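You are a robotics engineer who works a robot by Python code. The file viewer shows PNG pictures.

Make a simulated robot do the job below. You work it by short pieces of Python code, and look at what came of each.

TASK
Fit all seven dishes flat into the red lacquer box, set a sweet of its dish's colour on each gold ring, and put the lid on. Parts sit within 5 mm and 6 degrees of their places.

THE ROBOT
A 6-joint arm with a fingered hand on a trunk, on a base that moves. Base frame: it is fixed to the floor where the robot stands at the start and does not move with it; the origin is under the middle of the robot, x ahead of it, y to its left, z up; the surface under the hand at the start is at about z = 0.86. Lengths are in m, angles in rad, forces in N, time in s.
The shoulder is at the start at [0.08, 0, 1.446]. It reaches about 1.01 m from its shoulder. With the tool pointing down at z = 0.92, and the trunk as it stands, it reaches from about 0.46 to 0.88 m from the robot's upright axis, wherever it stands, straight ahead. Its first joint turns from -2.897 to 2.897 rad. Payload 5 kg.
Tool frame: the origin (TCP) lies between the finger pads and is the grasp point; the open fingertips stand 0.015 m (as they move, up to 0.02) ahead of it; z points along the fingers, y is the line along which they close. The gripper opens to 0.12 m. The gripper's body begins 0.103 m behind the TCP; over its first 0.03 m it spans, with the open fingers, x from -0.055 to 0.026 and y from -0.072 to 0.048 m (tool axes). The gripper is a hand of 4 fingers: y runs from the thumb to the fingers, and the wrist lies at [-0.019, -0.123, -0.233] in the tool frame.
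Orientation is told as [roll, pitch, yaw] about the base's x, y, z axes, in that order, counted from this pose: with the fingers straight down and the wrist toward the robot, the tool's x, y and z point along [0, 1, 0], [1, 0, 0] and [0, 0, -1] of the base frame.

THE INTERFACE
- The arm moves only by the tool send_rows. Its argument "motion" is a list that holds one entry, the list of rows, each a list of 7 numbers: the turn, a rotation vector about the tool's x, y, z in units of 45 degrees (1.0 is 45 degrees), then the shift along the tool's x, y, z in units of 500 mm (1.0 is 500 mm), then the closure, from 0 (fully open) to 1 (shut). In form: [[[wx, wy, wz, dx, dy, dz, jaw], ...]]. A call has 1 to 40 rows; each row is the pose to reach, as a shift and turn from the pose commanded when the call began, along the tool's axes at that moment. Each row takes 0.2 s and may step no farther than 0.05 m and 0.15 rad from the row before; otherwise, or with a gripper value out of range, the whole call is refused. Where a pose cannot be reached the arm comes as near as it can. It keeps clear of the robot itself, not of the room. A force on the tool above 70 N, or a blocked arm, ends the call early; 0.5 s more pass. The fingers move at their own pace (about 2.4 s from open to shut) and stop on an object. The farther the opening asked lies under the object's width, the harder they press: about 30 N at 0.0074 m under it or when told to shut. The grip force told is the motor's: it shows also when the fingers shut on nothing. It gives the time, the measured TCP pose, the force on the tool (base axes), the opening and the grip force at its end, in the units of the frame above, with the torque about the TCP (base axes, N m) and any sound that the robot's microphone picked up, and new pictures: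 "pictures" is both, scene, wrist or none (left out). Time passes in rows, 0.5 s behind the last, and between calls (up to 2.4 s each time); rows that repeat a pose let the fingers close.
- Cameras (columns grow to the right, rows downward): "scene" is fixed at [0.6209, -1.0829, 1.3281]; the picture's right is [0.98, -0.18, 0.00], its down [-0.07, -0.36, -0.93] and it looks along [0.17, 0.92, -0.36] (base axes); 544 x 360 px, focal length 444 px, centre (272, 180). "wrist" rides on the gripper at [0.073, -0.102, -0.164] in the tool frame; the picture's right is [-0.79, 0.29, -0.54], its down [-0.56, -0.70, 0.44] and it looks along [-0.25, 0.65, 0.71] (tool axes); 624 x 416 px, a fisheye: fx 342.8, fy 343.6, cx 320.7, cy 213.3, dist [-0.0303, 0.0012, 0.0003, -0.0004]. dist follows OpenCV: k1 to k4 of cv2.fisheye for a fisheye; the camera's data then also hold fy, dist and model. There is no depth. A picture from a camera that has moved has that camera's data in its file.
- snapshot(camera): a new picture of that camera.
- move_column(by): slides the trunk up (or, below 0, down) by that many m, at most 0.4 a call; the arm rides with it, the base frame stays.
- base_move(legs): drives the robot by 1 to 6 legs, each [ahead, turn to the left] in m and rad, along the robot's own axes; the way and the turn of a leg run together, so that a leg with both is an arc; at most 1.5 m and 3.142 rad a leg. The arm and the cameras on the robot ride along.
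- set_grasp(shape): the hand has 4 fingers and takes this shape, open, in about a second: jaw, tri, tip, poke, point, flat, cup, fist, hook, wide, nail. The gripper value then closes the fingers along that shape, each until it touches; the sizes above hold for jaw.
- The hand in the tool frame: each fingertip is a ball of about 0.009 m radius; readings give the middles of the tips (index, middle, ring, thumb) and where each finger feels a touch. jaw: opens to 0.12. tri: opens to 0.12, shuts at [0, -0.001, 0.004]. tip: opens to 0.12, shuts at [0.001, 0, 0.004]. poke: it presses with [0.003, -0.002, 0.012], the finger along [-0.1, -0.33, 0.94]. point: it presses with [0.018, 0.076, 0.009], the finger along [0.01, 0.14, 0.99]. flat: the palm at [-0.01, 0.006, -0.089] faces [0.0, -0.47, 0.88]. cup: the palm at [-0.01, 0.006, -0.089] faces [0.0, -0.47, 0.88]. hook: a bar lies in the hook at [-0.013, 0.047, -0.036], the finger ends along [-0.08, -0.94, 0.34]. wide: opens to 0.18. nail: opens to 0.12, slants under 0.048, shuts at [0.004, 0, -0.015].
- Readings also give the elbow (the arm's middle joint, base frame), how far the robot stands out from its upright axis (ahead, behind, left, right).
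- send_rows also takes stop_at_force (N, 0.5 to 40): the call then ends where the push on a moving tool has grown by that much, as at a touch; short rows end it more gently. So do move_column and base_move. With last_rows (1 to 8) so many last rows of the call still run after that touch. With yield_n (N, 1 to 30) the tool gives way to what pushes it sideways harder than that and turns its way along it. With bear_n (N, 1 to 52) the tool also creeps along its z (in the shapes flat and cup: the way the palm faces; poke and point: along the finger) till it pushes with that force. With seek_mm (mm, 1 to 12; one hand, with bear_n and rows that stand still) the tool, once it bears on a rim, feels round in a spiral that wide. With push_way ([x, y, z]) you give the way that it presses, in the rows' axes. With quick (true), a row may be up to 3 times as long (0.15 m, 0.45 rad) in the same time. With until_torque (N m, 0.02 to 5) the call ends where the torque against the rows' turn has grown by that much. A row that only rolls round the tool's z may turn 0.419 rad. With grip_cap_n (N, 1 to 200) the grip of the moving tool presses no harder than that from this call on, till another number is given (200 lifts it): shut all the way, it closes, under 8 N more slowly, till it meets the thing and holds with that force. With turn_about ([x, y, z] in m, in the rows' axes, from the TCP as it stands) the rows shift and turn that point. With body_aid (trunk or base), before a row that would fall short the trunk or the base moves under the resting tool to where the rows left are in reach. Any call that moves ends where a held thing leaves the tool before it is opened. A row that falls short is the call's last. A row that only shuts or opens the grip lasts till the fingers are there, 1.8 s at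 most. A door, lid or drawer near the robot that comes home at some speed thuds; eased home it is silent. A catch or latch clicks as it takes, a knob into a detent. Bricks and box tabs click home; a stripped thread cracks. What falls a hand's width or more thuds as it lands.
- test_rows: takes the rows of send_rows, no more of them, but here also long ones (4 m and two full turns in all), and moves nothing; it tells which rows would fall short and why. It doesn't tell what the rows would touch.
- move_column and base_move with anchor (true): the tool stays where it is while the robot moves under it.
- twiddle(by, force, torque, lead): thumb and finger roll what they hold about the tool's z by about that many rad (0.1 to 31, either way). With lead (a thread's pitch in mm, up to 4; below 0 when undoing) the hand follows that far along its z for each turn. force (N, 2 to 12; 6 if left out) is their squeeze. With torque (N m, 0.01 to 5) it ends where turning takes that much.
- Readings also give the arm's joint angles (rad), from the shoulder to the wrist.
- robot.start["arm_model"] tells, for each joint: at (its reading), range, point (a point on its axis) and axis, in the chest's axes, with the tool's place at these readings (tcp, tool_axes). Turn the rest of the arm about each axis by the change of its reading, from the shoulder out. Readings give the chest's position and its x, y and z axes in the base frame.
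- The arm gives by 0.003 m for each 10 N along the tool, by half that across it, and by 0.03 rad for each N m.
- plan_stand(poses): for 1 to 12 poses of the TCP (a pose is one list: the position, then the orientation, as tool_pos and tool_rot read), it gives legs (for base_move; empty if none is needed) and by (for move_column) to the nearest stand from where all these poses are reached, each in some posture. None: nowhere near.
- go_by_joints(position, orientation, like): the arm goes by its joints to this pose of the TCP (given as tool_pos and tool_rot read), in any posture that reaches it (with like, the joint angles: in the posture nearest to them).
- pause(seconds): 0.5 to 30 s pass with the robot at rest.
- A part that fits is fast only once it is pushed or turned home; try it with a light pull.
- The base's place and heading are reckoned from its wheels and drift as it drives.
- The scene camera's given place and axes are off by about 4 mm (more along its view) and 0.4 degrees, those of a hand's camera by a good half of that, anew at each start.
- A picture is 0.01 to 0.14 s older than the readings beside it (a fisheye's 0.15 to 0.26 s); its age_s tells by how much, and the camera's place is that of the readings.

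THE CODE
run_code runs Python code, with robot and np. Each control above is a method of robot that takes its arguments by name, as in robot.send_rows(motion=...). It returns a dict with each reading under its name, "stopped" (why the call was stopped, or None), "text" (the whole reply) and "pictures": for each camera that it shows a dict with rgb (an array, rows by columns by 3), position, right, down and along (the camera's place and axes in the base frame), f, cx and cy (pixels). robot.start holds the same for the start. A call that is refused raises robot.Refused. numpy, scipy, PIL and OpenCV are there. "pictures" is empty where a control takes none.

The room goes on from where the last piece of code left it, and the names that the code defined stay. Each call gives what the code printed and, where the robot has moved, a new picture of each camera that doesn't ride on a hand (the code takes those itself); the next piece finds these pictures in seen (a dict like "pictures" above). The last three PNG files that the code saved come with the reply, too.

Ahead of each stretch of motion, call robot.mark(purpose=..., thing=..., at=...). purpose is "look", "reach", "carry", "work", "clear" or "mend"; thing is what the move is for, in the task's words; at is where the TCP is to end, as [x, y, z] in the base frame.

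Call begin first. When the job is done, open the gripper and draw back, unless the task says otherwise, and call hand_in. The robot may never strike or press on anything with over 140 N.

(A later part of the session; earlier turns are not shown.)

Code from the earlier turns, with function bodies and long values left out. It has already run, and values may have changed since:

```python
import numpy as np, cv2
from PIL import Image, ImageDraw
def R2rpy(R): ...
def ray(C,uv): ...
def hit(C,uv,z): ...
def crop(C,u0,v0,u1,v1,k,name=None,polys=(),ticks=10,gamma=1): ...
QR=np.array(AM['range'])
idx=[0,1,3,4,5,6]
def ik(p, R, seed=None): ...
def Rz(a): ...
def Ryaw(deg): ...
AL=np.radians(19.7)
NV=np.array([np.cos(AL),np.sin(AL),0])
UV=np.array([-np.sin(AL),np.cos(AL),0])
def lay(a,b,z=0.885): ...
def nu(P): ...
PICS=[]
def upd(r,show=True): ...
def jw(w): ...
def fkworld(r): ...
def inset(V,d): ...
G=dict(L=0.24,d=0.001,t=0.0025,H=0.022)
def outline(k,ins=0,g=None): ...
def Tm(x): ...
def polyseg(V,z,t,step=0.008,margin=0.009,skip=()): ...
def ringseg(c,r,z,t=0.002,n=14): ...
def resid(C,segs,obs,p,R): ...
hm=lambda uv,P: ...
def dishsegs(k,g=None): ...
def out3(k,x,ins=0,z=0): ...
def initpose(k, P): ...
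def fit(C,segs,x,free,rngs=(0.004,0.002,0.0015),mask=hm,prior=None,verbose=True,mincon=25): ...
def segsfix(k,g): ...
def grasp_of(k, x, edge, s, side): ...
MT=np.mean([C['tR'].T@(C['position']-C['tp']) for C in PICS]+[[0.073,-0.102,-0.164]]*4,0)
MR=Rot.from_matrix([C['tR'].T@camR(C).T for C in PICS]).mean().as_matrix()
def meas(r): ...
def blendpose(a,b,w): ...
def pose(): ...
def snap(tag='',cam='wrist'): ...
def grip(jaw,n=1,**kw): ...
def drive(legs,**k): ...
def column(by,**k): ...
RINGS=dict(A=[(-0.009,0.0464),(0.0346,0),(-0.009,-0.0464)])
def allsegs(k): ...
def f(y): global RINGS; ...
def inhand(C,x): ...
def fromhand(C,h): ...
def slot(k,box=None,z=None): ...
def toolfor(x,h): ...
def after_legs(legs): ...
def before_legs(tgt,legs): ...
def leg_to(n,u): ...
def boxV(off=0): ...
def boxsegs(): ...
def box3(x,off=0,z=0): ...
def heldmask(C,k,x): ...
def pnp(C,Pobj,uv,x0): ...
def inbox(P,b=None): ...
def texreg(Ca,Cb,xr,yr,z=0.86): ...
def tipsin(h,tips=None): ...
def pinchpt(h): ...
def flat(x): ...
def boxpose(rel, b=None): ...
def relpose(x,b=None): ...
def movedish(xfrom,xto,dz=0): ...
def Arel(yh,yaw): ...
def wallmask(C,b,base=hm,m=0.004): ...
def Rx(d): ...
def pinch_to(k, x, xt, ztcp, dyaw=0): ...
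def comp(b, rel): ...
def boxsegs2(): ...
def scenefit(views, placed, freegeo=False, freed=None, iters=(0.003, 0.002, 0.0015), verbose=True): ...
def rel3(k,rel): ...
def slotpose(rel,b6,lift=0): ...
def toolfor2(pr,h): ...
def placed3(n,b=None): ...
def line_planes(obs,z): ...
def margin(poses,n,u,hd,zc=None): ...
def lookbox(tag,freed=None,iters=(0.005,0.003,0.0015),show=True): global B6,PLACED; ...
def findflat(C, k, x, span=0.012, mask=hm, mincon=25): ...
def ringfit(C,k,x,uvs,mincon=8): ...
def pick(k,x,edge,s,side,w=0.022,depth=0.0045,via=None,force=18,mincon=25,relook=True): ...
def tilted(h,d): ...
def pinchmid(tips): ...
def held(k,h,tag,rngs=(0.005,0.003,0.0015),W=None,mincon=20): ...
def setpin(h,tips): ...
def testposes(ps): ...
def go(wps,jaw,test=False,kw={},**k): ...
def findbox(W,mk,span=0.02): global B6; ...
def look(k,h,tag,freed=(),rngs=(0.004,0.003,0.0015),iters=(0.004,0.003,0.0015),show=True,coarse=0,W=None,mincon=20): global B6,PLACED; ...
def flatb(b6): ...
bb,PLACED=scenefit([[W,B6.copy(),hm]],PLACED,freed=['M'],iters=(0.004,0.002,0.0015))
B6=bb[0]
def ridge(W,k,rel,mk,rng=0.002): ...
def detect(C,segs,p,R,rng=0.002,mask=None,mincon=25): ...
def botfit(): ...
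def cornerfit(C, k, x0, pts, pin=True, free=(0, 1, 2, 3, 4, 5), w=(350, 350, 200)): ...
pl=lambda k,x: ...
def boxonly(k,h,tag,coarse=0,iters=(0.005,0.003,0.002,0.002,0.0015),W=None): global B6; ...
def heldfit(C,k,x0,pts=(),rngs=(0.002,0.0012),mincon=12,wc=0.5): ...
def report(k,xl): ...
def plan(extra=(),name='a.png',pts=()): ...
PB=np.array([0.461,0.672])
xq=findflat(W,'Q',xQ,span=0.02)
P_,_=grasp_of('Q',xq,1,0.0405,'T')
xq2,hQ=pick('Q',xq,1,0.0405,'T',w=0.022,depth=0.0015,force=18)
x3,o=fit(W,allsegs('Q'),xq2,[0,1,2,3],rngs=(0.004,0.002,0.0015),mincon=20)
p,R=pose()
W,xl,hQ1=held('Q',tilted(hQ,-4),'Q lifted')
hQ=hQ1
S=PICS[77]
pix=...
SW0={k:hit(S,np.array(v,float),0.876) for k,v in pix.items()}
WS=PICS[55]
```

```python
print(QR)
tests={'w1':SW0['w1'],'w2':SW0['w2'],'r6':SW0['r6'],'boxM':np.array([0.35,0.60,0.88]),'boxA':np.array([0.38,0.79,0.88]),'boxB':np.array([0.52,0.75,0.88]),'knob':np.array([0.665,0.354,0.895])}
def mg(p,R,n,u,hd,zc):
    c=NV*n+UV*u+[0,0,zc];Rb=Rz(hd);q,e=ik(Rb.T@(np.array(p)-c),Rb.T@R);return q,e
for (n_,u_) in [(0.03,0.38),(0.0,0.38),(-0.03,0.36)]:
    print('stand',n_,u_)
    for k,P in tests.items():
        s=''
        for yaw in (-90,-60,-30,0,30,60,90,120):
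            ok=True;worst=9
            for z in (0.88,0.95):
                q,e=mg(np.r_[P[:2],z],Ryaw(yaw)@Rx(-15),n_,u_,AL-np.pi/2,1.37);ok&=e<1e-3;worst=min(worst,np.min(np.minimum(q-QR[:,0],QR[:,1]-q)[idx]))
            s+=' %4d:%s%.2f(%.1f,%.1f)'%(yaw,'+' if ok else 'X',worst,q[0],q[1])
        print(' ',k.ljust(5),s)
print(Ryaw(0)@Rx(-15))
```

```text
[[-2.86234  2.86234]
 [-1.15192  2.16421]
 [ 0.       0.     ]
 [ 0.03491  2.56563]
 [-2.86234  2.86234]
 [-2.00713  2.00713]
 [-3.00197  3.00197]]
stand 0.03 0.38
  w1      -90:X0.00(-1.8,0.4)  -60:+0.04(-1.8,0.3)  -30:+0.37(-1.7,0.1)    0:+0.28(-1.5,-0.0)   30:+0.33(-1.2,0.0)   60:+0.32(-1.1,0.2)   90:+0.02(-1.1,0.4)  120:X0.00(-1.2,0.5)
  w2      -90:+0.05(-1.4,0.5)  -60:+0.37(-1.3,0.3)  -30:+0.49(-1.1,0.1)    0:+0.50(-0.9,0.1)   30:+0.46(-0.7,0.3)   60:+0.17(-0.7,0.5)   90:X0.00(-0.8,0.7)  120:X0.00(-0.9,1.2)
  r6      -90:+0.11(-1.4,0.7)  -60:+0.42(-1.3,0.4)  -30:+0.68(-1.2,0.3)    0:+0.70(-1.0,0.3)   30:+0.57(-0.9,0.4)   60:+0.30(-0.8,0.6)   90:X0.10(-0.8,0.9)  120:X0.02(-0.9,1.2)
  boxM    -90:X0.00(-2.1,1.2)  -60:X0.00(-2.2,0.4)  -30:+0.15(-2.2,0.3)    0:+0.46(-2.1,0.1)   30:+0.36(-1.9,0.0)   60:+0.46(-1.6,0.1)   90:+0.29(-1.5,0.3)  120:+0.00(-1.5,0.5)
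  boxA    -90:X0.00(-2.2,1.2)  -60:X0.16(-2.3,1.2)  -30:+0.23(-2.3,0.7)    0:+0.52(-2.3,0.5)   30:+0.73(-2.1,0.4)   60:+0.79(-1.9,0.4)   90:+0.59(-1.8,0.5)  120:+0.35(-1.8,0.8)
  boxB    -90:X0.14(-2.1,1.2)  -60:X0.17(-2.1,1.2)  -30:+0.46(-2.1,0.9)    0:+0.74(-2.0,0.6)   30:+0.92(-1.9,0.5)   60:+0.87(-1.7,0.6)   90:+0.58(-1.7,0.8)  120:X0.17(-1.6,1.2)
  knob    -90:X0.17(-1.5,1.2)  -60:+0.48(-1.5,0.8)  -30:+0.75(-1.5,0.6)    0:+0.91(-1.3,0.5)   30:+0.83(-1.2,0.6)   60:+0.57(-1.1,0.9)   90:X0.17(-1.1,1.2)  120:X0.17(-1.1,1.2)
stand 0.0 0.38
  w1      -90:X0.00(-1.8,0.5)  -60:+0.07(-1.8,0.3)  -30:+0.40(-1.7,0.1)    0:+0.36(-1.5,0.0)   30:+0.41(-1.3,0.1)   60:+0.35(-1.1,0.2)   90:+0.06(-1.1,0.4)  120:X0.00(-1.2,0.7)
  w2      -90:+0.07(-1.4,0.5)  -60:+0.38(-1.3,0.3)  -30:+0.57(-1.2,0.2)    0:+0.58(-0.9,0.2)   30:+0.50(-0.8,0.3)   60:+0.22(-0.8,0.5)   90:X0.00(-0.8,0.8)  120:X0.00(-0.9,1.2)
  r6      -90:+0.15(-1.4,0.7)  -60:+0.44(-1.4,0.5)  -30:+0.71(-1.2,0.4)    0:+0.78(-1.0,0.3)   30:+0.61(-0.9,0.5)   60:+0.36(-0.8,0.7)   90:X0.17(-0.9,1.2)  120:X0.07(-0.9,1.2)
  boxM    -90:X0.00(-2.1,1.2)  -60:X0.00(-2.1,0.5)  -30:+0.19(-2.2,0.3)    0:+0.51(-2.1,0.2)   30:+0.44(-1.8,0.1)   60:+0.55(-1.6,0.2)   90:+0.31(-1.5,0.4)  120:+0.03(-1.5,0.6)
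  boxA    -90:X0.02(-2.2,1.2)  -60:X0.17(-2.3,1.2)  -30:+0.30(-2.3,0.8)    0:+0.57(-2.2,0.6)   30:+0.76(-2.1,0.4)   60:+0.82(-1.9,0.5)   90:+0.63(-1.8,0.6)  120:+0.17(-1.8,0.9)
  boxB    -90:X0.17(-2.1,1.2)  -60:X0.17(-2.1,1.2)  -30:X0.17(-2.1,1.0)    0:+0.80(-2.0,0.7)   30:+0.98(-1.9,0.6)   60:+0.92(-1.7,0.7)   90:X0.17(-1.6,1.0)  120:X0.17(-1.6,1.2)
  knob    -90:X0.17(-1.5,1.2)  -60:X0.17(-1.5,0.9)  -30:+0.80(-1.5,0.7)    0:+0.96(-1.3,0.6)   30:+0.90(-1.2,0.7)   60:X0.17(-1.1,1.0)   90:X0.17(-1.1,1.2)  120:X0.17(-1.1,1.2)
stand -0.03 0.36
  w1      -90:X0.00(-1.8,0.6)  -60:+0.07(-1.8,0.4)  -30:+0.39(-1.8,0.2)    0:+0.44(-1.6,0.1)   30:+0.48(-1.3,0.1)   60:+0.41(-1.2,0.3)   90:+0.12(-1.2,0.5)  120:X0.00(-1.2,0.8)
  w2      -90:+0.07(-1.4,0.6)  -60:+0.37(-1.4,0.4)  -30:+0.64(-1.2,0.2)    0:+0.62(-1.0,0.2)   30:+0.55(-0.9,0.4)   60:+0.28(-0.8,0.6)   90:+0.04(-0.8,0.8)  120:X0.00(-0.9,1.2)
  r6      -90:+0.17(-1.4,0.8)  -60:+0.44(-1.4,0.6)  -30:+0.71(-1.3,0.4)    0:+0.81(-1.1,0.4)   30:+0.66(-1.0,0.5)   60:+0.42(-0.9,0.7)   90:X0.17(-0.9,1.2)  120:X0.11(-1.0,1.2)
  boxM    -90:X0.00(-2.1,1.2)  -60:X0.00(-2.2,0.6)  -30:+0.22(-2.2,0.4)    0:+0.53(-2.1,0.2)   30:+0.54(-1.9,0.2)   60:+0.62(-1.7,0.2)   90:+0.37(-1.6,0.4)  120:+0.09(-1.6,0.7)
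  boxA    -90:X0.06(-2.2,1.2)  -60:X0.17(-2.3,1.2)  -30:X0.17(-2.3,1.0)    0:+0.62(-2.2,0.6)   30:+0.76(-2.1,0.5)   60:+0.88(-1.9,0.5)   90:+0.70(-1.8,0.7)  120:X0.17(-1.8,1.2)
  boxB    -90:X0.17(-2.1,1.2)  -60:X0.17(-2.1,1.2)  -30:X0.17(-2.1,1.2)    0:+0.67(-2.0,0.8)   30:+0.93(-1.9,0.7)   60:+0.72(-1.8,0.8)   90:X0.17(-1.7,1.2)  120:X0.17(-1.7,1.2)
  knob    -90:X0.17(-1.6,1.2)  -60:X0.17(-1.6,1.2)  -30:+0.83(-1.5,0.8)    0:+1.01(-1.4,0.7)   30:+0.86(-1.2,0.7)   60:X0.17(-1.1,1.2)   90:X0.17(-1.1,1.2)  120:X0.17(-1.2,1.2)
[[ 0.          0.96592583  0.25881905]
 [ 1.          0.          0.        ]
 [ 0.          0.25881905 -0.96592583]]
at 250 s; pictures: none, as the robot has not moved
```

```python
for i,C in enumerate(PICS):
    if 'tips' in C and C['rgb'].shape[1]==624: 
        t=C['tips'];print(i,C['tag'],'tip' if t[1][2]<-0.03 else 'tri',np.round(t[0],4),np.round(t[3],4)) if (t[0][1]-t[3][1]>0.03) else None
print(MT,MR)
crop(PICS[55],260,110,480,370,4,'a.png',ticks=10,gamma=0.7)
```

```text
0 after turn tri [0.0114 0.0675 0.0034] [-0.0001 -0.0699  0.0013]
1 after drive tri [0.0114 0.0675 0.0034] [-0.0001 -0.0699  0.0013]
2 hover R1 tri [0.0105 0.0284 0.0037] [-0.0002 -0.0275  0.0029]
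3 low R1 tri [0.0108 0.0226 0.0052] [ 0.0002 -0.0222  0.0044]
20 after A tri [0.0119 0.029  0.0052] [-0.0005 -0.0295  0.003 ]
21 hover R2 tri [0.0114 0.0355 0.0053] [-0.0002 -0.0376  0.0034]
22 low R2 tri [0.0114 0.0355 0.0053] [-0.0002 -0.0376  0.0034]
24 touch R2 tri [0.0114 0.0355 0.0053] [-0.0002 -0.0376  0.0034]
25 low R2b tri [0.0112 0.0218 0.005 ] [-0.0003 -0.0231  0.0032]
32 after B tri [0.0123 0.0202 0.0044] [ 0.0005 -0.0221  0.0038]
33 hover M tri [0.0123 0.0202 0.0044] [ 0.0005 -0.0221  0.0038]
34 low M tri [0.0123 0.0202 0.0044] [ 0.0005 -0.0221  0.0038]
40 M regrip tri [0.01   0.0188 0.0055] [ 0.0001 -0.0218  0.0034]
42 after M tri [0.0118 0.0205 0.0049] [ 0.0002 -0.0211  0.0033]
43 hover P tri [0.0118 0.0205 0.0049] [ 0.0002 -0.0211  0.0033]
44 low P tri [0.0118 0.0191 0.0051] [-0.0002 -0.0204  0.0033]
54 after P tri [0.0107 0.0181 0.005 ] [ 0.0006 -0.0181  0.0035]
55 over sweets tip [0.0016 0.0166 0.0045] [ 0.0006 -0.0182  0.0026]
56 hover S1 tip [0.002  0.0186 0.0047] [ 0.0006 -0.0182  0.0026]
57 low S1 tip [0.002  0.0186 0.0047] [ 0.0006 -0.0182  0.0026]
66 after S1 tip [0.0021 0.0174 0.0053] [ 0.     -0.0167  0.0025]
67 hover S2 tri [0.0114 0.0195 0.0033] [ 0.0003 -0.0206  0.004 ]
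68 low S2 tri [0.0108 0.0174 0.0046] [ 0.0002 -0.0188  0.0039]
76 after S2 tri [0.0118 0.0153 0.0037] [ 0.0001 -0.0182  0.0041]
78 Q hover tri [0.0117 0.0194 0.0047] [-0.0003 -0.0214  0.0038]
79 low Q tri [0.0117 0.0194 0.0047] [-0.0003 -0.0214  0.0038]
[ 0.07297738 -0.10227084 -0.16415094] [[-0.78939567 -0.55964224 -0.25229949]
 [ 0.28787512 -0.70046767  0.65304897]
 [-0.54220143  0.44288328  0.71405323]]
at 250 s; pictures: a.png
```

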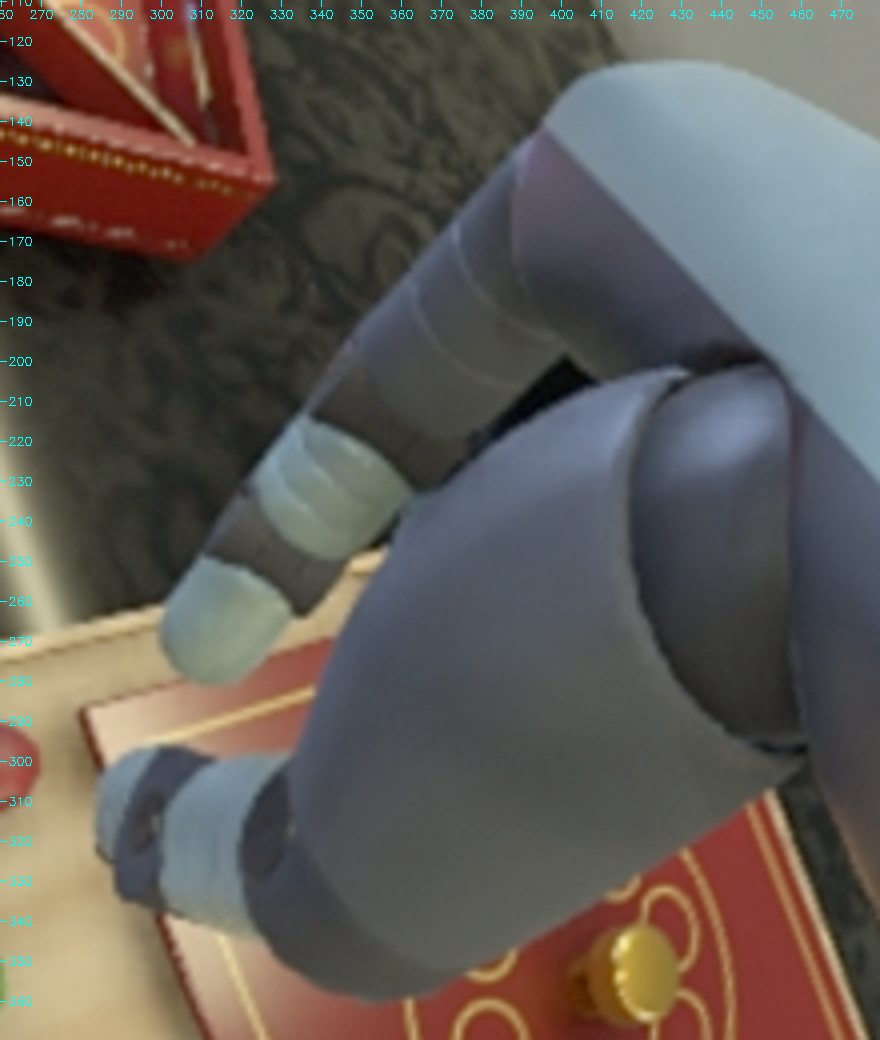

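```python
print([(i,C['tag'],C['rgb'].shape) for i,C in enumerate(PICS) if C['rgb'].shape[1]!=624])
S=snap('scene Q',cam='scene')
ims=[]
for i,C in enumerate(PICS):
    if C['rgb'].shape[1]!=624: ims.append(C['rgb'])
Image.fromarray(np.vstack([np.hstack(ims[j:j+2]) if j+1<len(ims) else np.hstack([ims[j],ims[j]]) for j in range(0,len(ims),2)])).save('b.png')
crop(S,300,110,410,260,8,'a.png',ticks=10,gamma=0.7)
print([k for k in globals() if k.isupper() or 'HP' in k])
```

```text
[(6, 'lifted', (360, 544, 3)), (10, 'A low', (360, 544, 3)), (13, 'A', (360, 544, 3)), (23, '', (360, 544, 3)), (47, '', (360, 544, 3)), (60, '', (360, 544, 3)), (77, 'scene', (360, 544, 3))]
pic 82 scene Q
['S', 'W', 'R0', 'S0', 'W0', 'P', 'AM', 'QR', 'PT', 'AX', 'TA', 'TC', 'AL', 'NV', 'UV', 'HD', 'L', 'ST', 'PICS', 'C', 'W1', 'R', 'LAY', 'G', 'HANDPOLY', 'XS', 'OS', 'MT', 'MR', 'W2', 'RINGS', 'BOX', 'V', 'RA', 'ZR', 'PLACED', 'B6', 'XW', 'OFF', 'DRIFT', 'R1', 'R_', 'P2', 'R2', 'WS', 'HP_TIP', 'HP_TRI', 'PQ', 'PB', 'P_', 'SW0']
at 250 s; pictures: b.png, a.png
```

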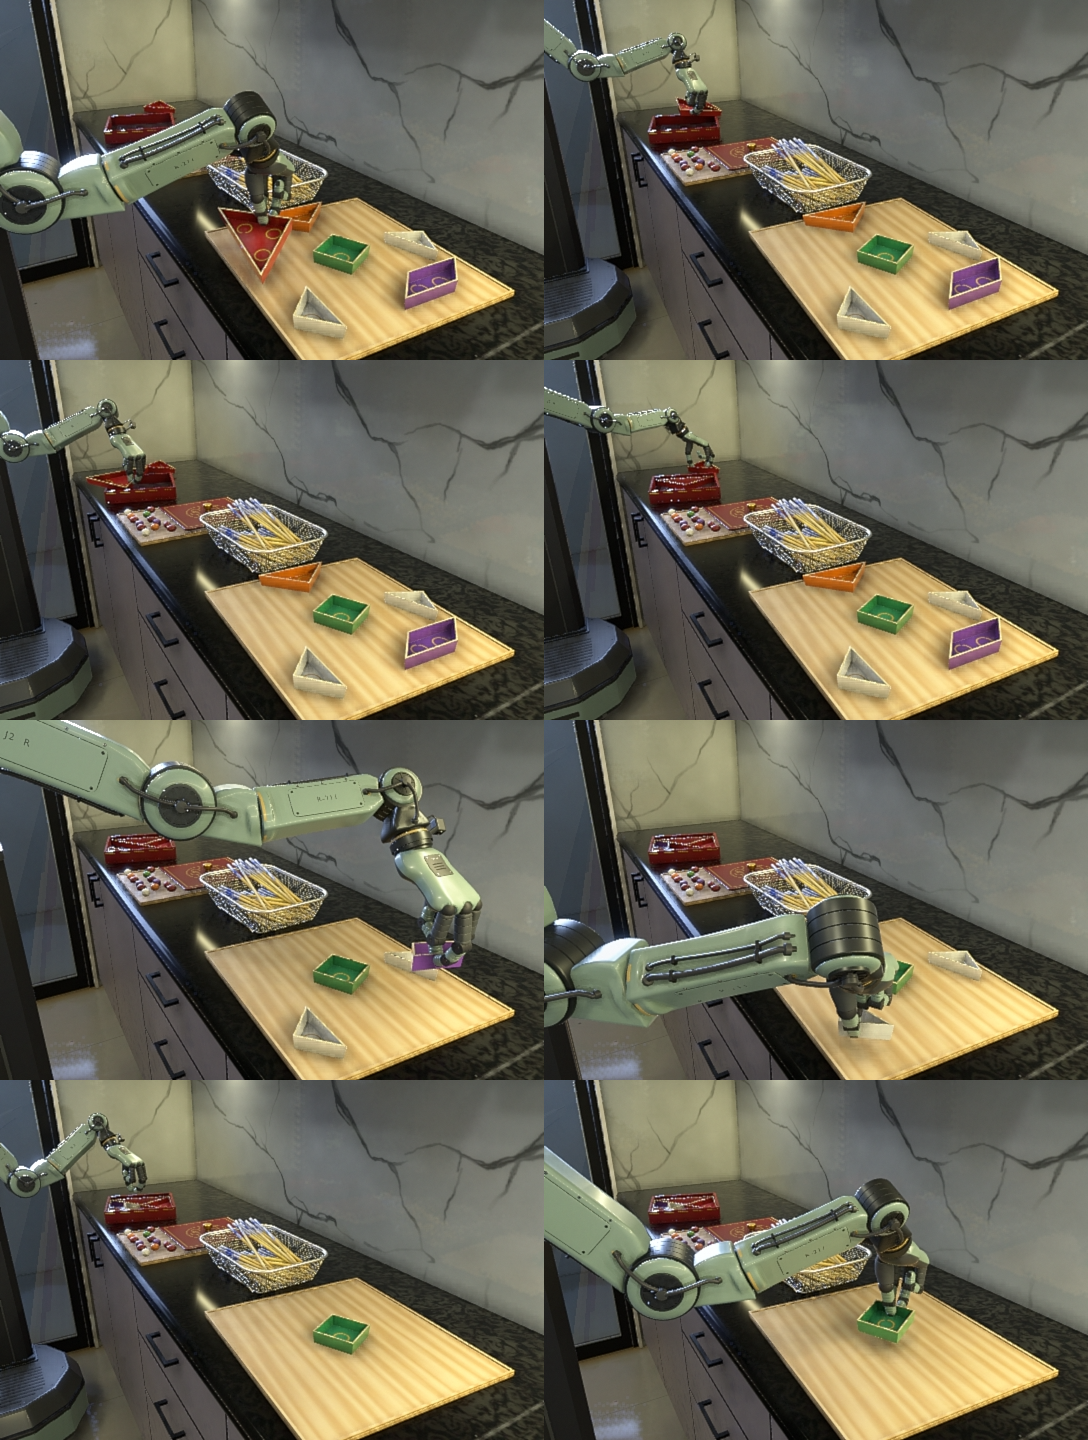

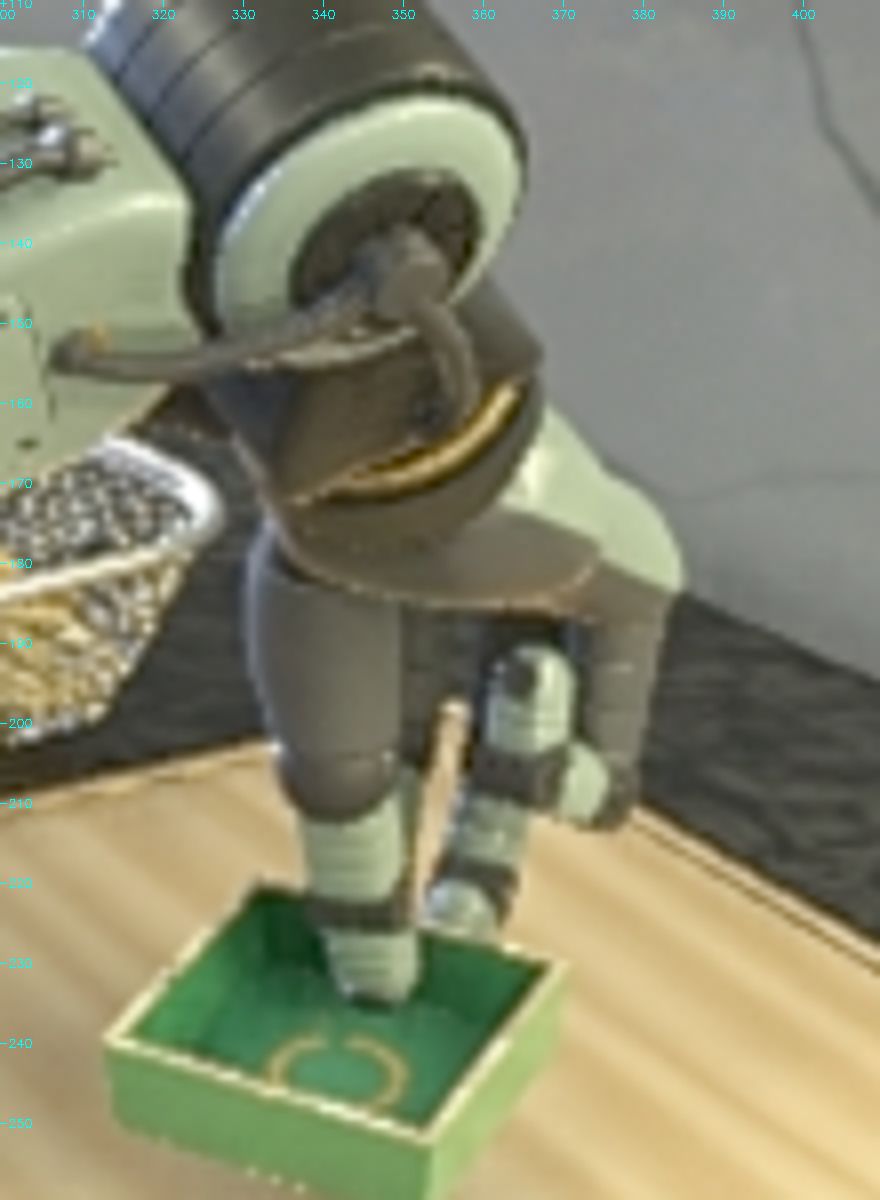

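```python
out=[]
for i in (21,2,78):
    crop(PICS[i],260,130,420,370,4,'t.png',ticks=10,gamma=0.6);out.append(np.array(Image.open('t.png').convert('RGB')))
Image.fromarray(np.hstack(out)).save('a.png')
crop(PICS[23],90,10,200,130,8,'b.png',ticks=10,gamma=0.7)
import os; os.remove('t.png')
```

```text
at 250 s; pictures: a.png, b.png
```

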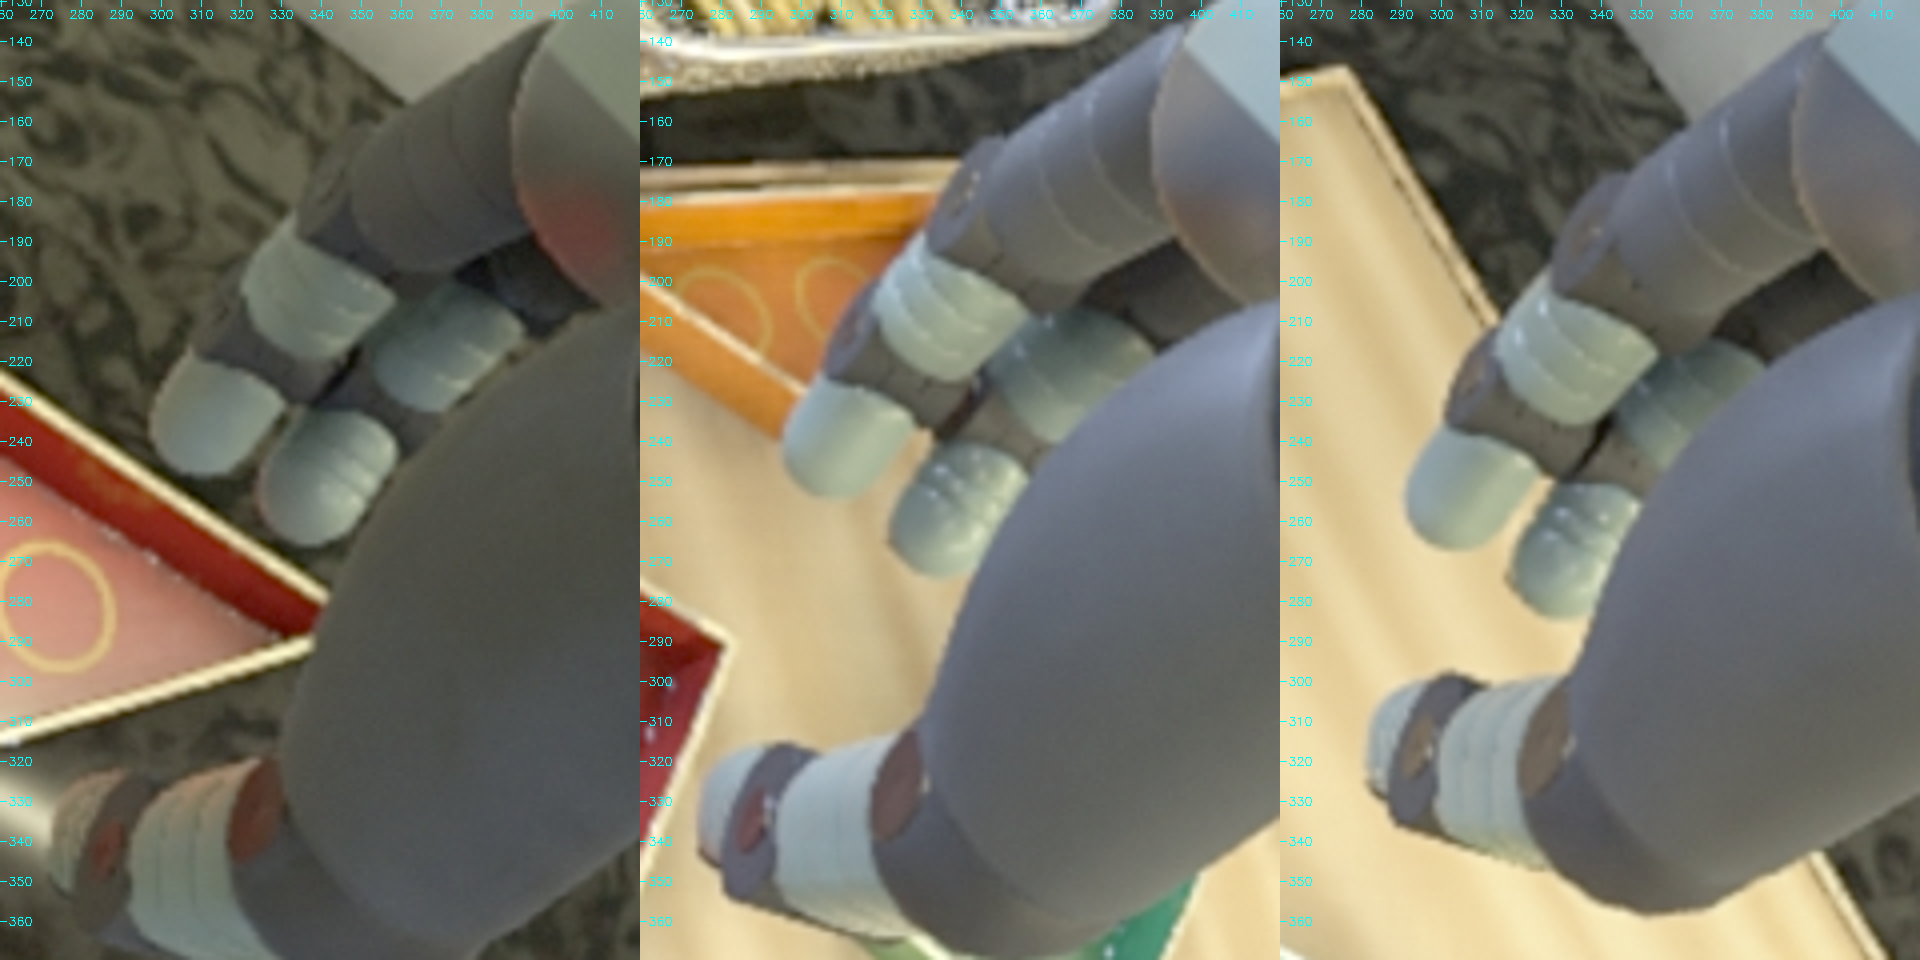

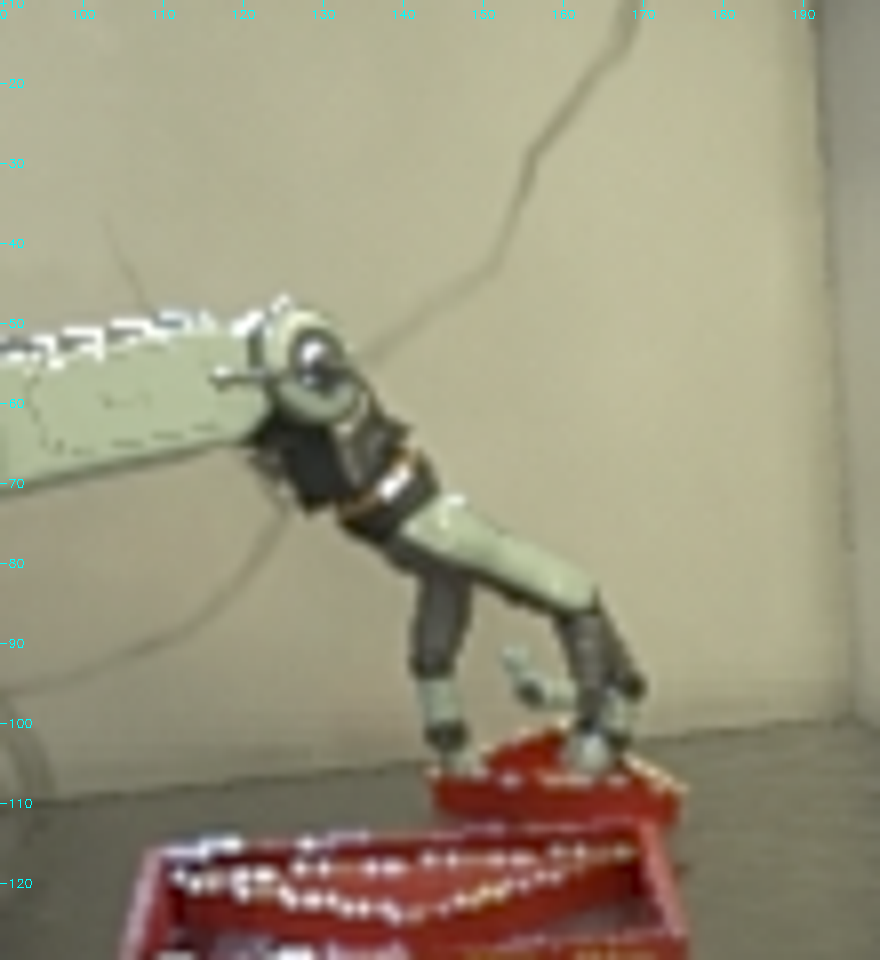

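```python
def rayT(C,uv): return C['tR'].T@ray(C,np.array(uv,float))
def onx(C,uv,x): d=rayT(C,uv);return MT+d*(x-MT[0])/d[0]
D={21:[(316,209),(341.5,176),(286.5,342),(323,332)],2:[(312.5,212.5),(340.5,178),(288,334),(324.5,326)],78:[(307,225),(336,188.5),(293.5,316.5),(326,316)],81:[(302,238),(331.5,201.5),(302,297),(332,303)]}
for i,v in D.items():
    C=PICS[i];t=C['tips']
    if 'tR' not in C: continue
    print(i,t[0],t[3])
    for xo in (0.0195,0.0215,0.0235):
        a,b=onx(C,v[0],xo),onx(C,v[1],xo+0.001);print('   idx',xo,np.round(a[1:]*1e3,1),np.round(b[1:]*1e3,1),'len %.1f %.1f'%(np.linalg.norm(a[1:]-t[0][1:])*1e3,np.linalg.norm(a[1:]-b[1:])*1e3))
    for xo in (0.008,0.010):
        a,b=onx(C,v[2],xo),onx(C,v[3],xo+0.001);print('   th ',xo,np.round(a[1:]*1e3,1),np.round(b[1:]*1e3,1),'len %.1f %.1f'%(np.linalg.norm(a[1:]-t[3][1:])*1e3,np.linalg.norm(a[1:]-b[1:])*1e3))
```

```text
21 [0.0114 0.0355 0.0053] [-0.0002 -0.0376  0.0034]
   idx 0.0195 [47.8 -0.9] [ 61.5 -25.5] len 13.7 28.2
   idx 0.0215 [42.2 -7. ] [ 55.3 -30.7] len 14.0 27.2
   idx 0.0235 [ 36.6 -13.1] [ 49. -36.] len 18.4 26.1
   th  0.008 [-44.9  -6.7] [-46.4 -43.1] len 12.5 36.4
   th  0.01 [-46.7 -11.6] [-48.1 -46.9] len 17.5 35.4
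2 [0.0105 0.0284 0.0037] [-0.0002 -0.0275  0.0029]
   idx 0.0195 [47.   3.5] [ 59.8 -24.8] len 18.6 31.0
   idx 0.0215 [41.4 -2.8] [ 53.6 -30.1] len 14.5 29.9
   idx 0.0235 [35.8 -9.1] [ 47.4 -35.4] len 14.8 28.8
   th  0.008 [-39.9  -4.6] [-43.4 -42.6] len 14.5 38.2
   th  0.01 [-41.8  -9.5] [-45.2 -46.4] len 18.9 37.1
78 [0.0117 0.0194 0.0047] [-0.0003 -0.0214  0.0038]
   idx 0.0195 [35.5  3.3] [ 49.9 -24.5] len 16.1 31.3
   idx 0.0215 [30.3 -3. ] [ 44.1 -29.8] len 13.3 30.2
   idx 0.0235 [25.2 -9.2] [ 38.3 -35.1] len 15.1 29.0
   th  0.008 [-28.4  -3.1] [-37.8 -41.1] len 9.8 39.2
   th  0.01 [-30.6  -8. ] [-39.8 -44.9] len 15.0 38.0
81 [0.012  0.0074 0.0041] [ 0.0006 -0.0091  0.0035]
   idx 0.0195 [23.5  2.1] [ 37.3 -25.5] len 16.2 30.8
   idx 0.0215 [18.8 -4.1] [ 32.  -30.7] len 14.1 29.7
   idx 0.0235 [ 14.1 -10.3] [ 26.7 -36. ] len 15.9 28.6
   th  0.008 [-15.9  -4.4] [-31.4 -42.7] len 10.4 41.3
   th  0.01 [-18.5  -9.4] [-33.6 -46.5] len 15.9 40.1
at 250 s; pictures: none, as the robot has not moved
```

```python
def handpts(half,tilt=0):
    # spheres (tool frame); half: tip centre offset from the middle
    I=np.array([[0.001,half,0.0045],[0.002,half+0.0125,-0.0020],[0.004,half+0.026,-0.029]]);T=np.array([[0,-half,0.003],[0,-half-0.009,-0.0075],[0,-half-0.018,-0.044]])
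    P=[];r=[]
    for K,rr in((I,(0.009,0.0098,0.0108)),(T,(0.009,0.010,0.012))):
        for j in (0,1):
            for t in np.linspace(0,1,6): P.append(K[j]*(1-t)+K[j+1]*t);r.append(rr[j]*(1-t)+rr[j+1]*t)
    return np.array(P),np.array(r)
def wallsegs():
    out=[]
    pl=dict(PLACED);pl.setdefault('Q',('Q',np.array([0,-0.06,np.pi/2])))
    for n,(k,rel) in pl.items():
        V=np.array(rel[:2])+outline(k,G['t']/2)@Rz(rel[2])[:2,:2].T
        for i in range(len(V)): out.append((V[i],V[(i+1)%len(V)],G['t']/2,G['D']))
    V=np.array([[1,1],[1,-1],[-1,-1],[-1,1]])*(0.1202+0.004)
    for i in range(4): out.append((V[i],V[(i+1)%4],0.004,G['D']+G['dz']))
    return out
def ringsrel():
    pl=dict(PLACED);pl.setdefault('Q',('Q',np.array([0,-0.06,np.pi/2])));o={}
    for n,(k,rel) in pl.items():
        for j,c in enumerate(RINGS[k]): o[n+'.'+str(j)]=np.array(rel[:2])+Rz(rel[2])[:2,:2]@np.array(c,float)
    return o
def minheight(c,yaw,half,tilt=0,clr=0.001,WL=None):
    # least height of the pinch middle above the dish floor; c, yaw in the box frame
    P,r=handpts(half);R=Ryaw(yaw)@Rx(tilt);Q=(P-[0,0,0.004])@R.T+[c[0],c[1],0];r=r+clr
    h=np.max(r-clr-Q[:,2])
    for a,b,t,z in (WL or wallsegs()):
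        e=b-a;s=np.clip((Q[:,:2]-a)@e/(e@e),0,1);d=np.maximum(np.linalg.norm(Q[:,:2]-a-s[:,None]*e,axis=1)-t,0)
        m=d<r
        if m.any(): h=max(h,np.max(z+np.sqrt(r[m]**2-d[m]**2)-Q[m,2]))
    return h
WL=wallsegs();yaws=list(range(-60,121,15))
print('yaw(box)',yaws)
for n,c in ringsrel().items():
    print(n.ljust(5),np.round(c*1e3),[int(round(1e3*minheight(c,y,0.0225,0,WL=WL))) for y in yaws])
    print('   tilt-10      ',[int(round(1e3*minheight(c,y,0.0225,-10,WL=WL))) for y in yaws])
```

```text
yaw(box) [-60, -45, -30, -15, 0, 15, 30, 45, 60, 75, 90, 105, 120]
A.0   [48. 89.] [36, 32, 31, 30, 27, 19, 28, 39, 42, 43, 43, 42, 41]
   tilt-10       [42, 37, 27, 25, 21, 12, 17, 32, 36, 38, 38, 37, 35]
A.1   [ 2. 45.] [31, 31, 30, 29, 26, 26, 29, 29, 29, 26, 21, 26, 29]
   tilt-10       [26, 27, 26, 24, 27, 31, 33, 33, 33, 31, 27, 31, 33]
A.2   [-45.  89.] [36, 31, 9, 14, 24, 29, 30, 39, 42, 43, 43, 42, 41]
   tilt-10       [42, 37, 19, 22, 29, 32, 34, 34, 36, 38, 38, 37, 35]
B.0   [ 89. -48.] [28, 39, 41, 43, 43, 42, 41, 37, 30, 29, 24, 15, 9]
   tilt-10       [16, 32, 36, 38, 38, 37, 35, 34, 34, 32, 29, 22, 18]
B.1   [45. -2.] [29, 29, 29, 26, 22, 26, 29, 29, 29, 26, 27, 30, 31]
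   tilt-10       [33, 33, 33, 31, 27, 31, 33, 33, 33, 31, 27, 25, 26]
B.2   [89. 45.] [30, 39, 41, 42, 43, 42, 40, 36, 10, 24, 28, 31, 32]
   tilt-10       [34, 34, 36, 37, 38, 37, 34, 29, 12, 18, 23, 26, 28]
M.0   [-96. -65.] [31, 40, 43, 44, 44, 44, 43, 40, 32, 31, 28, 22, 39]
   tilt-10       [37, 44, 47, 48, 48, 48, 47, 44, 37, 26, 23, 15, 33]
M.1   [-65. -96.] [44, 42, 36, 25, 29, 31, 32, 40, 43, 44, 44, 44, 43]
   tilt-10       [40, 37, 29, 19, 24, 27, 37, 44, 47, 48, 48, 48, 47]
P.0   [-91.  57.] [24, 32, 38, 40, 41, 40, 38, 32, 32, 32, 31, 26, 32]
   tilt-10       [22, 39, 43, 45, 45, 45, 43, 39, 28, 28, 27, 20, 22]
P.1   [-91.   7.] [24, 33, 38, 41, 42, 41, 38, 33, 31, 31, 29, 23, 33]
   tilt-10       [22, 39, 43, 45, 45, 45, 43, 39, 35, 35, 33, 28, 22]
S1.0  [ 60. -95.] [44, 41, 35, 31, 31, 32, 32, 39, 43, 44, 44, 44, 43]
   tilt-10       [40, 36, 35, 35, 33, 28, 37, 43, 47, 48, 48, 48, 47]
S2.0  [-36.   2.] [32, 32, 32, 32, 31, 32, 32, 32, 32, 32, 30, 31, 31]
   tilt-10       [29, 33, 35, 35, 35, 35, 35, 33, 28, 28, 33, 35, 35]
Q.0   [  0. -60.] [26, 26, 25, 21, 14, 24, 26, 26, 25, 21, 14, 24, 26]
   tilt-10       [25, 25, 25, 20, 12, 20, 25, 25, 25, 20, 12, 20, 25]
at 250 s; pictures: none, as the robot has not moved
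```

```python
RR=ringsrel();Bw=np.array([0.4301,0.7014,0.905,np.radians(4.95)])
def r2w(c,b=None):
    b=Bw if b is None else b;return np.array(b[:2])+Rz(b[3])[:2,:2]@c
want={'A.0':(20,-10),'A.1':(95,0),'A.2':(-22,0),'B.0':(118,0),'B.1':(5,0),'B.2':(66,0),'M.0':(110,-8),'M.1':(-12,-10),'P.0':(110,-10),'P.1':(110,0),'S1.0':(20,-10),'S2.0':(70,-10),'Q.0':(5,-5)}
def score(n_,u_,zc,verbose=False):
    res={}
    L=[(k,r2w(RR[k]),y,t,(0.885,0.94)) for k,(y,t) in want.items()]+[(k,SW0[k][:2],y,-8,(0.878,0.94)) for k in ('w1','w2','r6') for y in (-25,65)]+[('knob',np.array([0.665,0.354]),25,0,(0.89,0.95))]+[('Qg',PB,50,-6,(0.9,1.0))]
    for k,P,y,t,zs in L:
        w=9;q1=0
        for z in zs:
            q,e=mg(np.r_[P,z],Ryaw(y)@Rx(t),n_,u_,AL-np.pi/2,zc);m=np.min(np.minimum(q-QR[:,0],QR[:,1]-q)[idx]) if e<1e-3 else -e*10
            w=min(w,m)
        res[k+'@%d'%y]=(round(float(w),2),round(float(q[0]),1),round(float(q[1]),1))
    return res
for n_,u_,zc in [(0.0,0.42,1.37),(0.03,0.42,1.37),(0.03,0.48,1.37),(0.0,0.48,1.37),(0.03,0.42,1.41)]:
    print(n_,u_,zc,score(n_,u_,zc))
```

```text
0.0 0.42 1.37 {'A.0@20': (0.82, -2.0, 0.6), 'A.1@95': (0.42, -1.7, 0.8), 'A.2@-22': (0.28, -2.2, 0.7), 'B.0@118': (-0.32, -1.6, 1.2), 'B.1@5': (0.54, -1.9, 0.6), 'B.2@66': (0.72, -1.7, 0.9), 'M.0@110': (0.08, -1.5, 0.5), 'M.1@-12': (0.4, -2.0, 0.3), 'P.0@110': (0.29, -1.7, 0.6), 'P.1@110': (0.15, -1.7, 0.6), 'S1.0@20': (0.74, -1.7, 0.4), 'S2.0@70': (0.56, -1.7, 0.4), 'Q.0@5': (0.52, -1.8, 0.4), 'w1@-25': (0.4, -1.6, 0.2), 'w1@65': (0.22, -1.1, 0.3), 'w2@-25': (0.59, -1.0, 0.3), 'w2@65': (0.16, -0.8, 0.7), 'r6@-25': (0.67, -1.1, 0.4), 'r6@65': (0.33, -0.8, 0.8), 'knob@25': (0.74, -1.2, 0.9), 'Qg@50': (0.49, -1.7, 0.6)}
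0.03 0.42 1.37 {'A.0@20': (0.77, -2.0, 0.5), 'A.1@95': (0.36, -1.7, 0.7), 'A.2@-22': (0.22, -2.2, 0.6), 'B.0@118': (-0.11, -1.6, 1.1), 'B.1@5': (0.49, -1.9, 0.5), 'B.2@66': (0.64, -1.7, 0.8), 'M.0@110': (0.05, -1.5, 0.4), 'M.1@-12': (0.36, -2.0, 0.2), 'P.0@110': (0.25, -1.7, 0.5), 'P.1@110': (0.11, -1.7, 0.5), 'S1.0@20': (0.7, -1.7, 0.4), 'S2.0@70': (0.52, -1.7, 0.4), 'Q.0@5': (0.48, -1.9, 0.3), 'w1@-25': (0.38, -1.6, 0.1), 'w1@65': (0.18, -1.1, 0.3), 'w2@-25': (0.57, -1.0, 0.2), 'w2@65': (0.11, -0.7, 0.6), 'r6@-25': (0.64, -1.1, 0.4), 'r6@65': (0.26, -0.8, 0.8), 'knob@25': (0.68, -1.2, 0.8), 'Qg@50': (0.44, -1.7, 0.5)}
0.03 0.48 1.37 {'A.0@20': (0.75, -1.9, 0.5), 'A.1@95': (0.3, -1.6, 0.7), 'A.2@-22': (0.21, -2.1, 0.5), 'B.0@118': (-0.13, -1.5, 1.2), 'B.1@5': (0.49, -1.8, 0.5), 'B.2@66': (0.59, -1.6, 0.7), 'M.0@110': (-0.06, -1.4, 0.4), 'M.1@-12': (0.42, -1.8, 0.1), 'P.0@110': (0.17, -1.6, 0.5), 'P.1@110': (0.04, -1.6, 0.5), 'S1.0@20': (0.7, -1.5, 0.3), 'S2.0@70': (0.47, -1.5, 0.4), 'Q.0@5': (0.5, -1.7, 0.3), 'w1@-25': (0.42, -1.4, 0.1), 'w1@65': (0.14, -0.9, 0.4), 'w2@-25': (0.62, -0.9, 0.3), 'w2@65': (0.14, -0.7, 0.7), 'r6@-25': (0.7, -1.0, 0.4), 'r6@65': (0.33, -0.7, 0.9), 'knob@25': (0.73, -1.1, 0.9), 'Qg@50': (0.41, -1.5, 0.5)}
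0.0 0.48 1.37 {'A.0@20': (0.81, -1.9, 0.6), 'A.1@95': (0.36, -1.6, 0.8), 'A.2@-22': (0.27, -2.1, 0.6), 'B.0@118': (-0.35, -1.5, 1.2), 'B.1@5': (0.54, -1.8, 0.6), 'B.2@66': (0.67, -1.6, 0.8), 'M.0@110': (0.02, -1.4, 0.5), 'M.1@-12': (0.44, -1.8, 0.2), 'P.0@110': (0.21, -1.6, 0.6), 'P.1@110': (0.08, -1.6, 0.6), 'S1.0@20': (0.74, -1.5, 0.4), 'S2.0@70': (0.5, -1.6, 0.4), 'Q.0@5': (0.54, -1.7, 0.4), 'w1@-25': (0.46, -1.4, 0.2), 'w1@65': (0.18, -1.0, 0.4), 'w2@-25': (0.65, -0.9, 0.4), 'w2@65': (0.21, -0.7, 0.8), 'r6@-25': (0.73, -1.0, 0.5), 'r6@65': (-0.1, -0.8, 1.1), 'knob@25': (0.42, -1.1, 1.0), 'Qg@50': (0.46, -1.5, 0.6)}
0.03 0.42 1.41 {'A.0@20': (0.86, -2.0, 0.5), 'A.1@95': (0.44, -1.7, 0.7), 'A.2@-22': (0.3, -2.2, 0.6), 'B.0@118': (-0.22, -1.6, 1.2), 'B.1@5': (0.58, -1.9, 0.5), 'B.2@66': (0.73, -1.7, 0.7), 'M.0@110': (0.12, -1.5, 0.4), 'M.1@-12': (0.46, -2.0, 0.1), 'P.0@110': (0.32, -1.7, 0.5), 'P.1@110': (0.19, -1.7, 0.5), 'S1.0@20': (0.8, -1.7, 0.3), 'S2.0@70': (0.62, -1.7, 0.3), 'Q.0@5': (0.58, -1.9, 0.3), 'w1@-25': (0.47, -1.6, 0.0), 'w1@65': (0.26, -1.1, 0.2), 'w2@-25': (0.66, -1.0, 0.2), 'w2@65': (0.18, -0.7, 0.6), 'r6@-25': (0.74, -1.1, 0.3), 'r6@65': (0.33, -0.8, 0.8), 'knob@25': (0.77, -1.2, 0.8), 'Qg@50': (0.54, -1.7, 0.5)}
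at 250 s; pictures: none, as the robot has not moved
```

```python
relQ=np.array([0.0,-0.0605,np.pi/2])
legs=leg_to(0.022,0.42);print(legs)
tg=toolfor2(slotpose(relQ,flatb(B6),0.112),hQ);print(tg[0],np.degrees(R2rpy(tg[1])))
pre=before_legs(tg,legs);print(pre[0],nu(pre[0]),nu(tg[0]))
p,R=pose()
robot.mark(purpose='carry',thing='green dish',at=[float(v) for v in tg[0]])
mid=blendpose((p,R),pre,0.4);mid[0][:2]=p[:2]*0.8+pre[0][:2]*0.2;mid[0][2]=0.99
print(nu(p),nu(mid[0]))
go([mid,pre],1.0,v=0.025,wr=0.08,acc=3,test=True)
```

```text
[[-0.8664251093790712, 0.05090527764113323]]
[0.46010273 0.67425073 0.99968381] [-0.98655664  6.28241476 49.25067796]
[ 0.80912839 -0.15419627  0.99968381] [ 0.70979172 -0.41792459  0.99968381] [0.66045989 0.47968876 0.99968381]
[ 0.75225246 -0.63335906  0.92272417] [ 0.74376031 -0.59027217  0.99      ]
14 every row is in reach
at 250 s; pictures: scene
```

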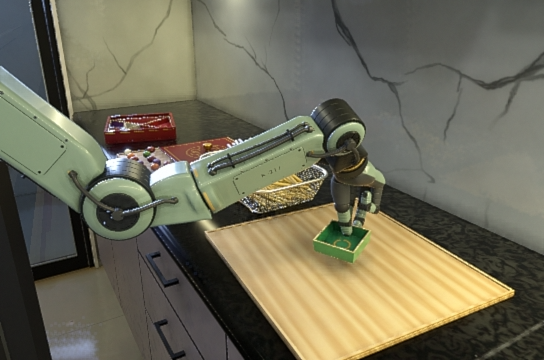

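```python
go([mid,pre],1.0,v=0.025,wr=0.08,acc=3)
drive(legs)
W=boxonly('Q',hQ,'Q over box',coarse=0.025)
xl,hQ2=heldfit(W,'Q',fromhand(W,hQ),rngs=(0.004,0.002,0.0012));report('Q',xl)
crop(W,0,0,624,416,2,'b.png',ticks=50,gamma=0.7,polys=[out3('Q',xl),box3(B6)]+[placed3(n) for n in PLACED])
```

```text
t 252.8 stop None pos [0.8084, -0.1514, 1.0002] rpy [-0.9  6.5 46.4] F [0.0, 0.0, -1.5] T [0.0, -0.04, -0.01] w 0.0009 gf 17.8
  | touch: [[0.0108, 0.0023, 0.0049], [-0.0095, 0.0014, 0.0038], -, [-0.0005, -0.0011, 0.0024]]
  | joints allow a turn about the tool's z of: [1.571, -1.571]
t 257.5 stop None pos [0.4332, 0.6683, 0.9995] rpy [-1.   6.5 51.7] F [-0.1, 0.5, 0.0] T [0.01, -0.05, -0.03] w 0.0001 gf 17.9
  | touch: [[0.0123, 0.0021, 0.0047], [-0.0101, 0.0017, 0.0038], -, [0.0008, -0.0012, 0.003]]
base n,u,head [-0.003   0.3918] -82.61 q [-1.63, 0.63, 0.0, 1.611, 0.176, -1.731, -0.305]
pic 83 Q over box
coarse [ 3.3571964e+03 -4.6000000e-03  5.0000000e-03  1.7500000e-02]
box [0.4247 0.7076 0.9052] [ 5.13 -0.24  0.19] {'box': 38, 'A': 104, 'B': 31, 'M': 32, 'P': 56, 'S1': 0, 'S2': 39}
  A [ 1.6 80.8] -90.0
  B [80.4 -1.3] 180.3
  M [-80.7 -80.4] -89.69
  P [-90.9  31.9] 89.8
  S1 [ 59.5 -99.9] -90.47
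  S2 [-40.9   1.7] -90.82
  mad 0.103 Li 0.2404 dz 0.0135
held 25 mad 0.10 pin [ 0.2  0.3 -1.1] turn [-8.6 -0.5  1.6]
  bottom [[-22.7, -128.2, 71.5], [33.9, -71.4, 74.9], [-22.8, -14.7, 72.7], [-79.5, -71.4, 69.3]]
  rim [[-24.0, -130.2, 96.3], [34.5, -71.6, 99.8], [-24.1, -13.1, 97.5], [-82.5, -71.7, 94.0]]
  rel [-24.  -71.7  96.9] [90.05 -2.83  0.58]
at 258 s; pictures: scene, b.png
```

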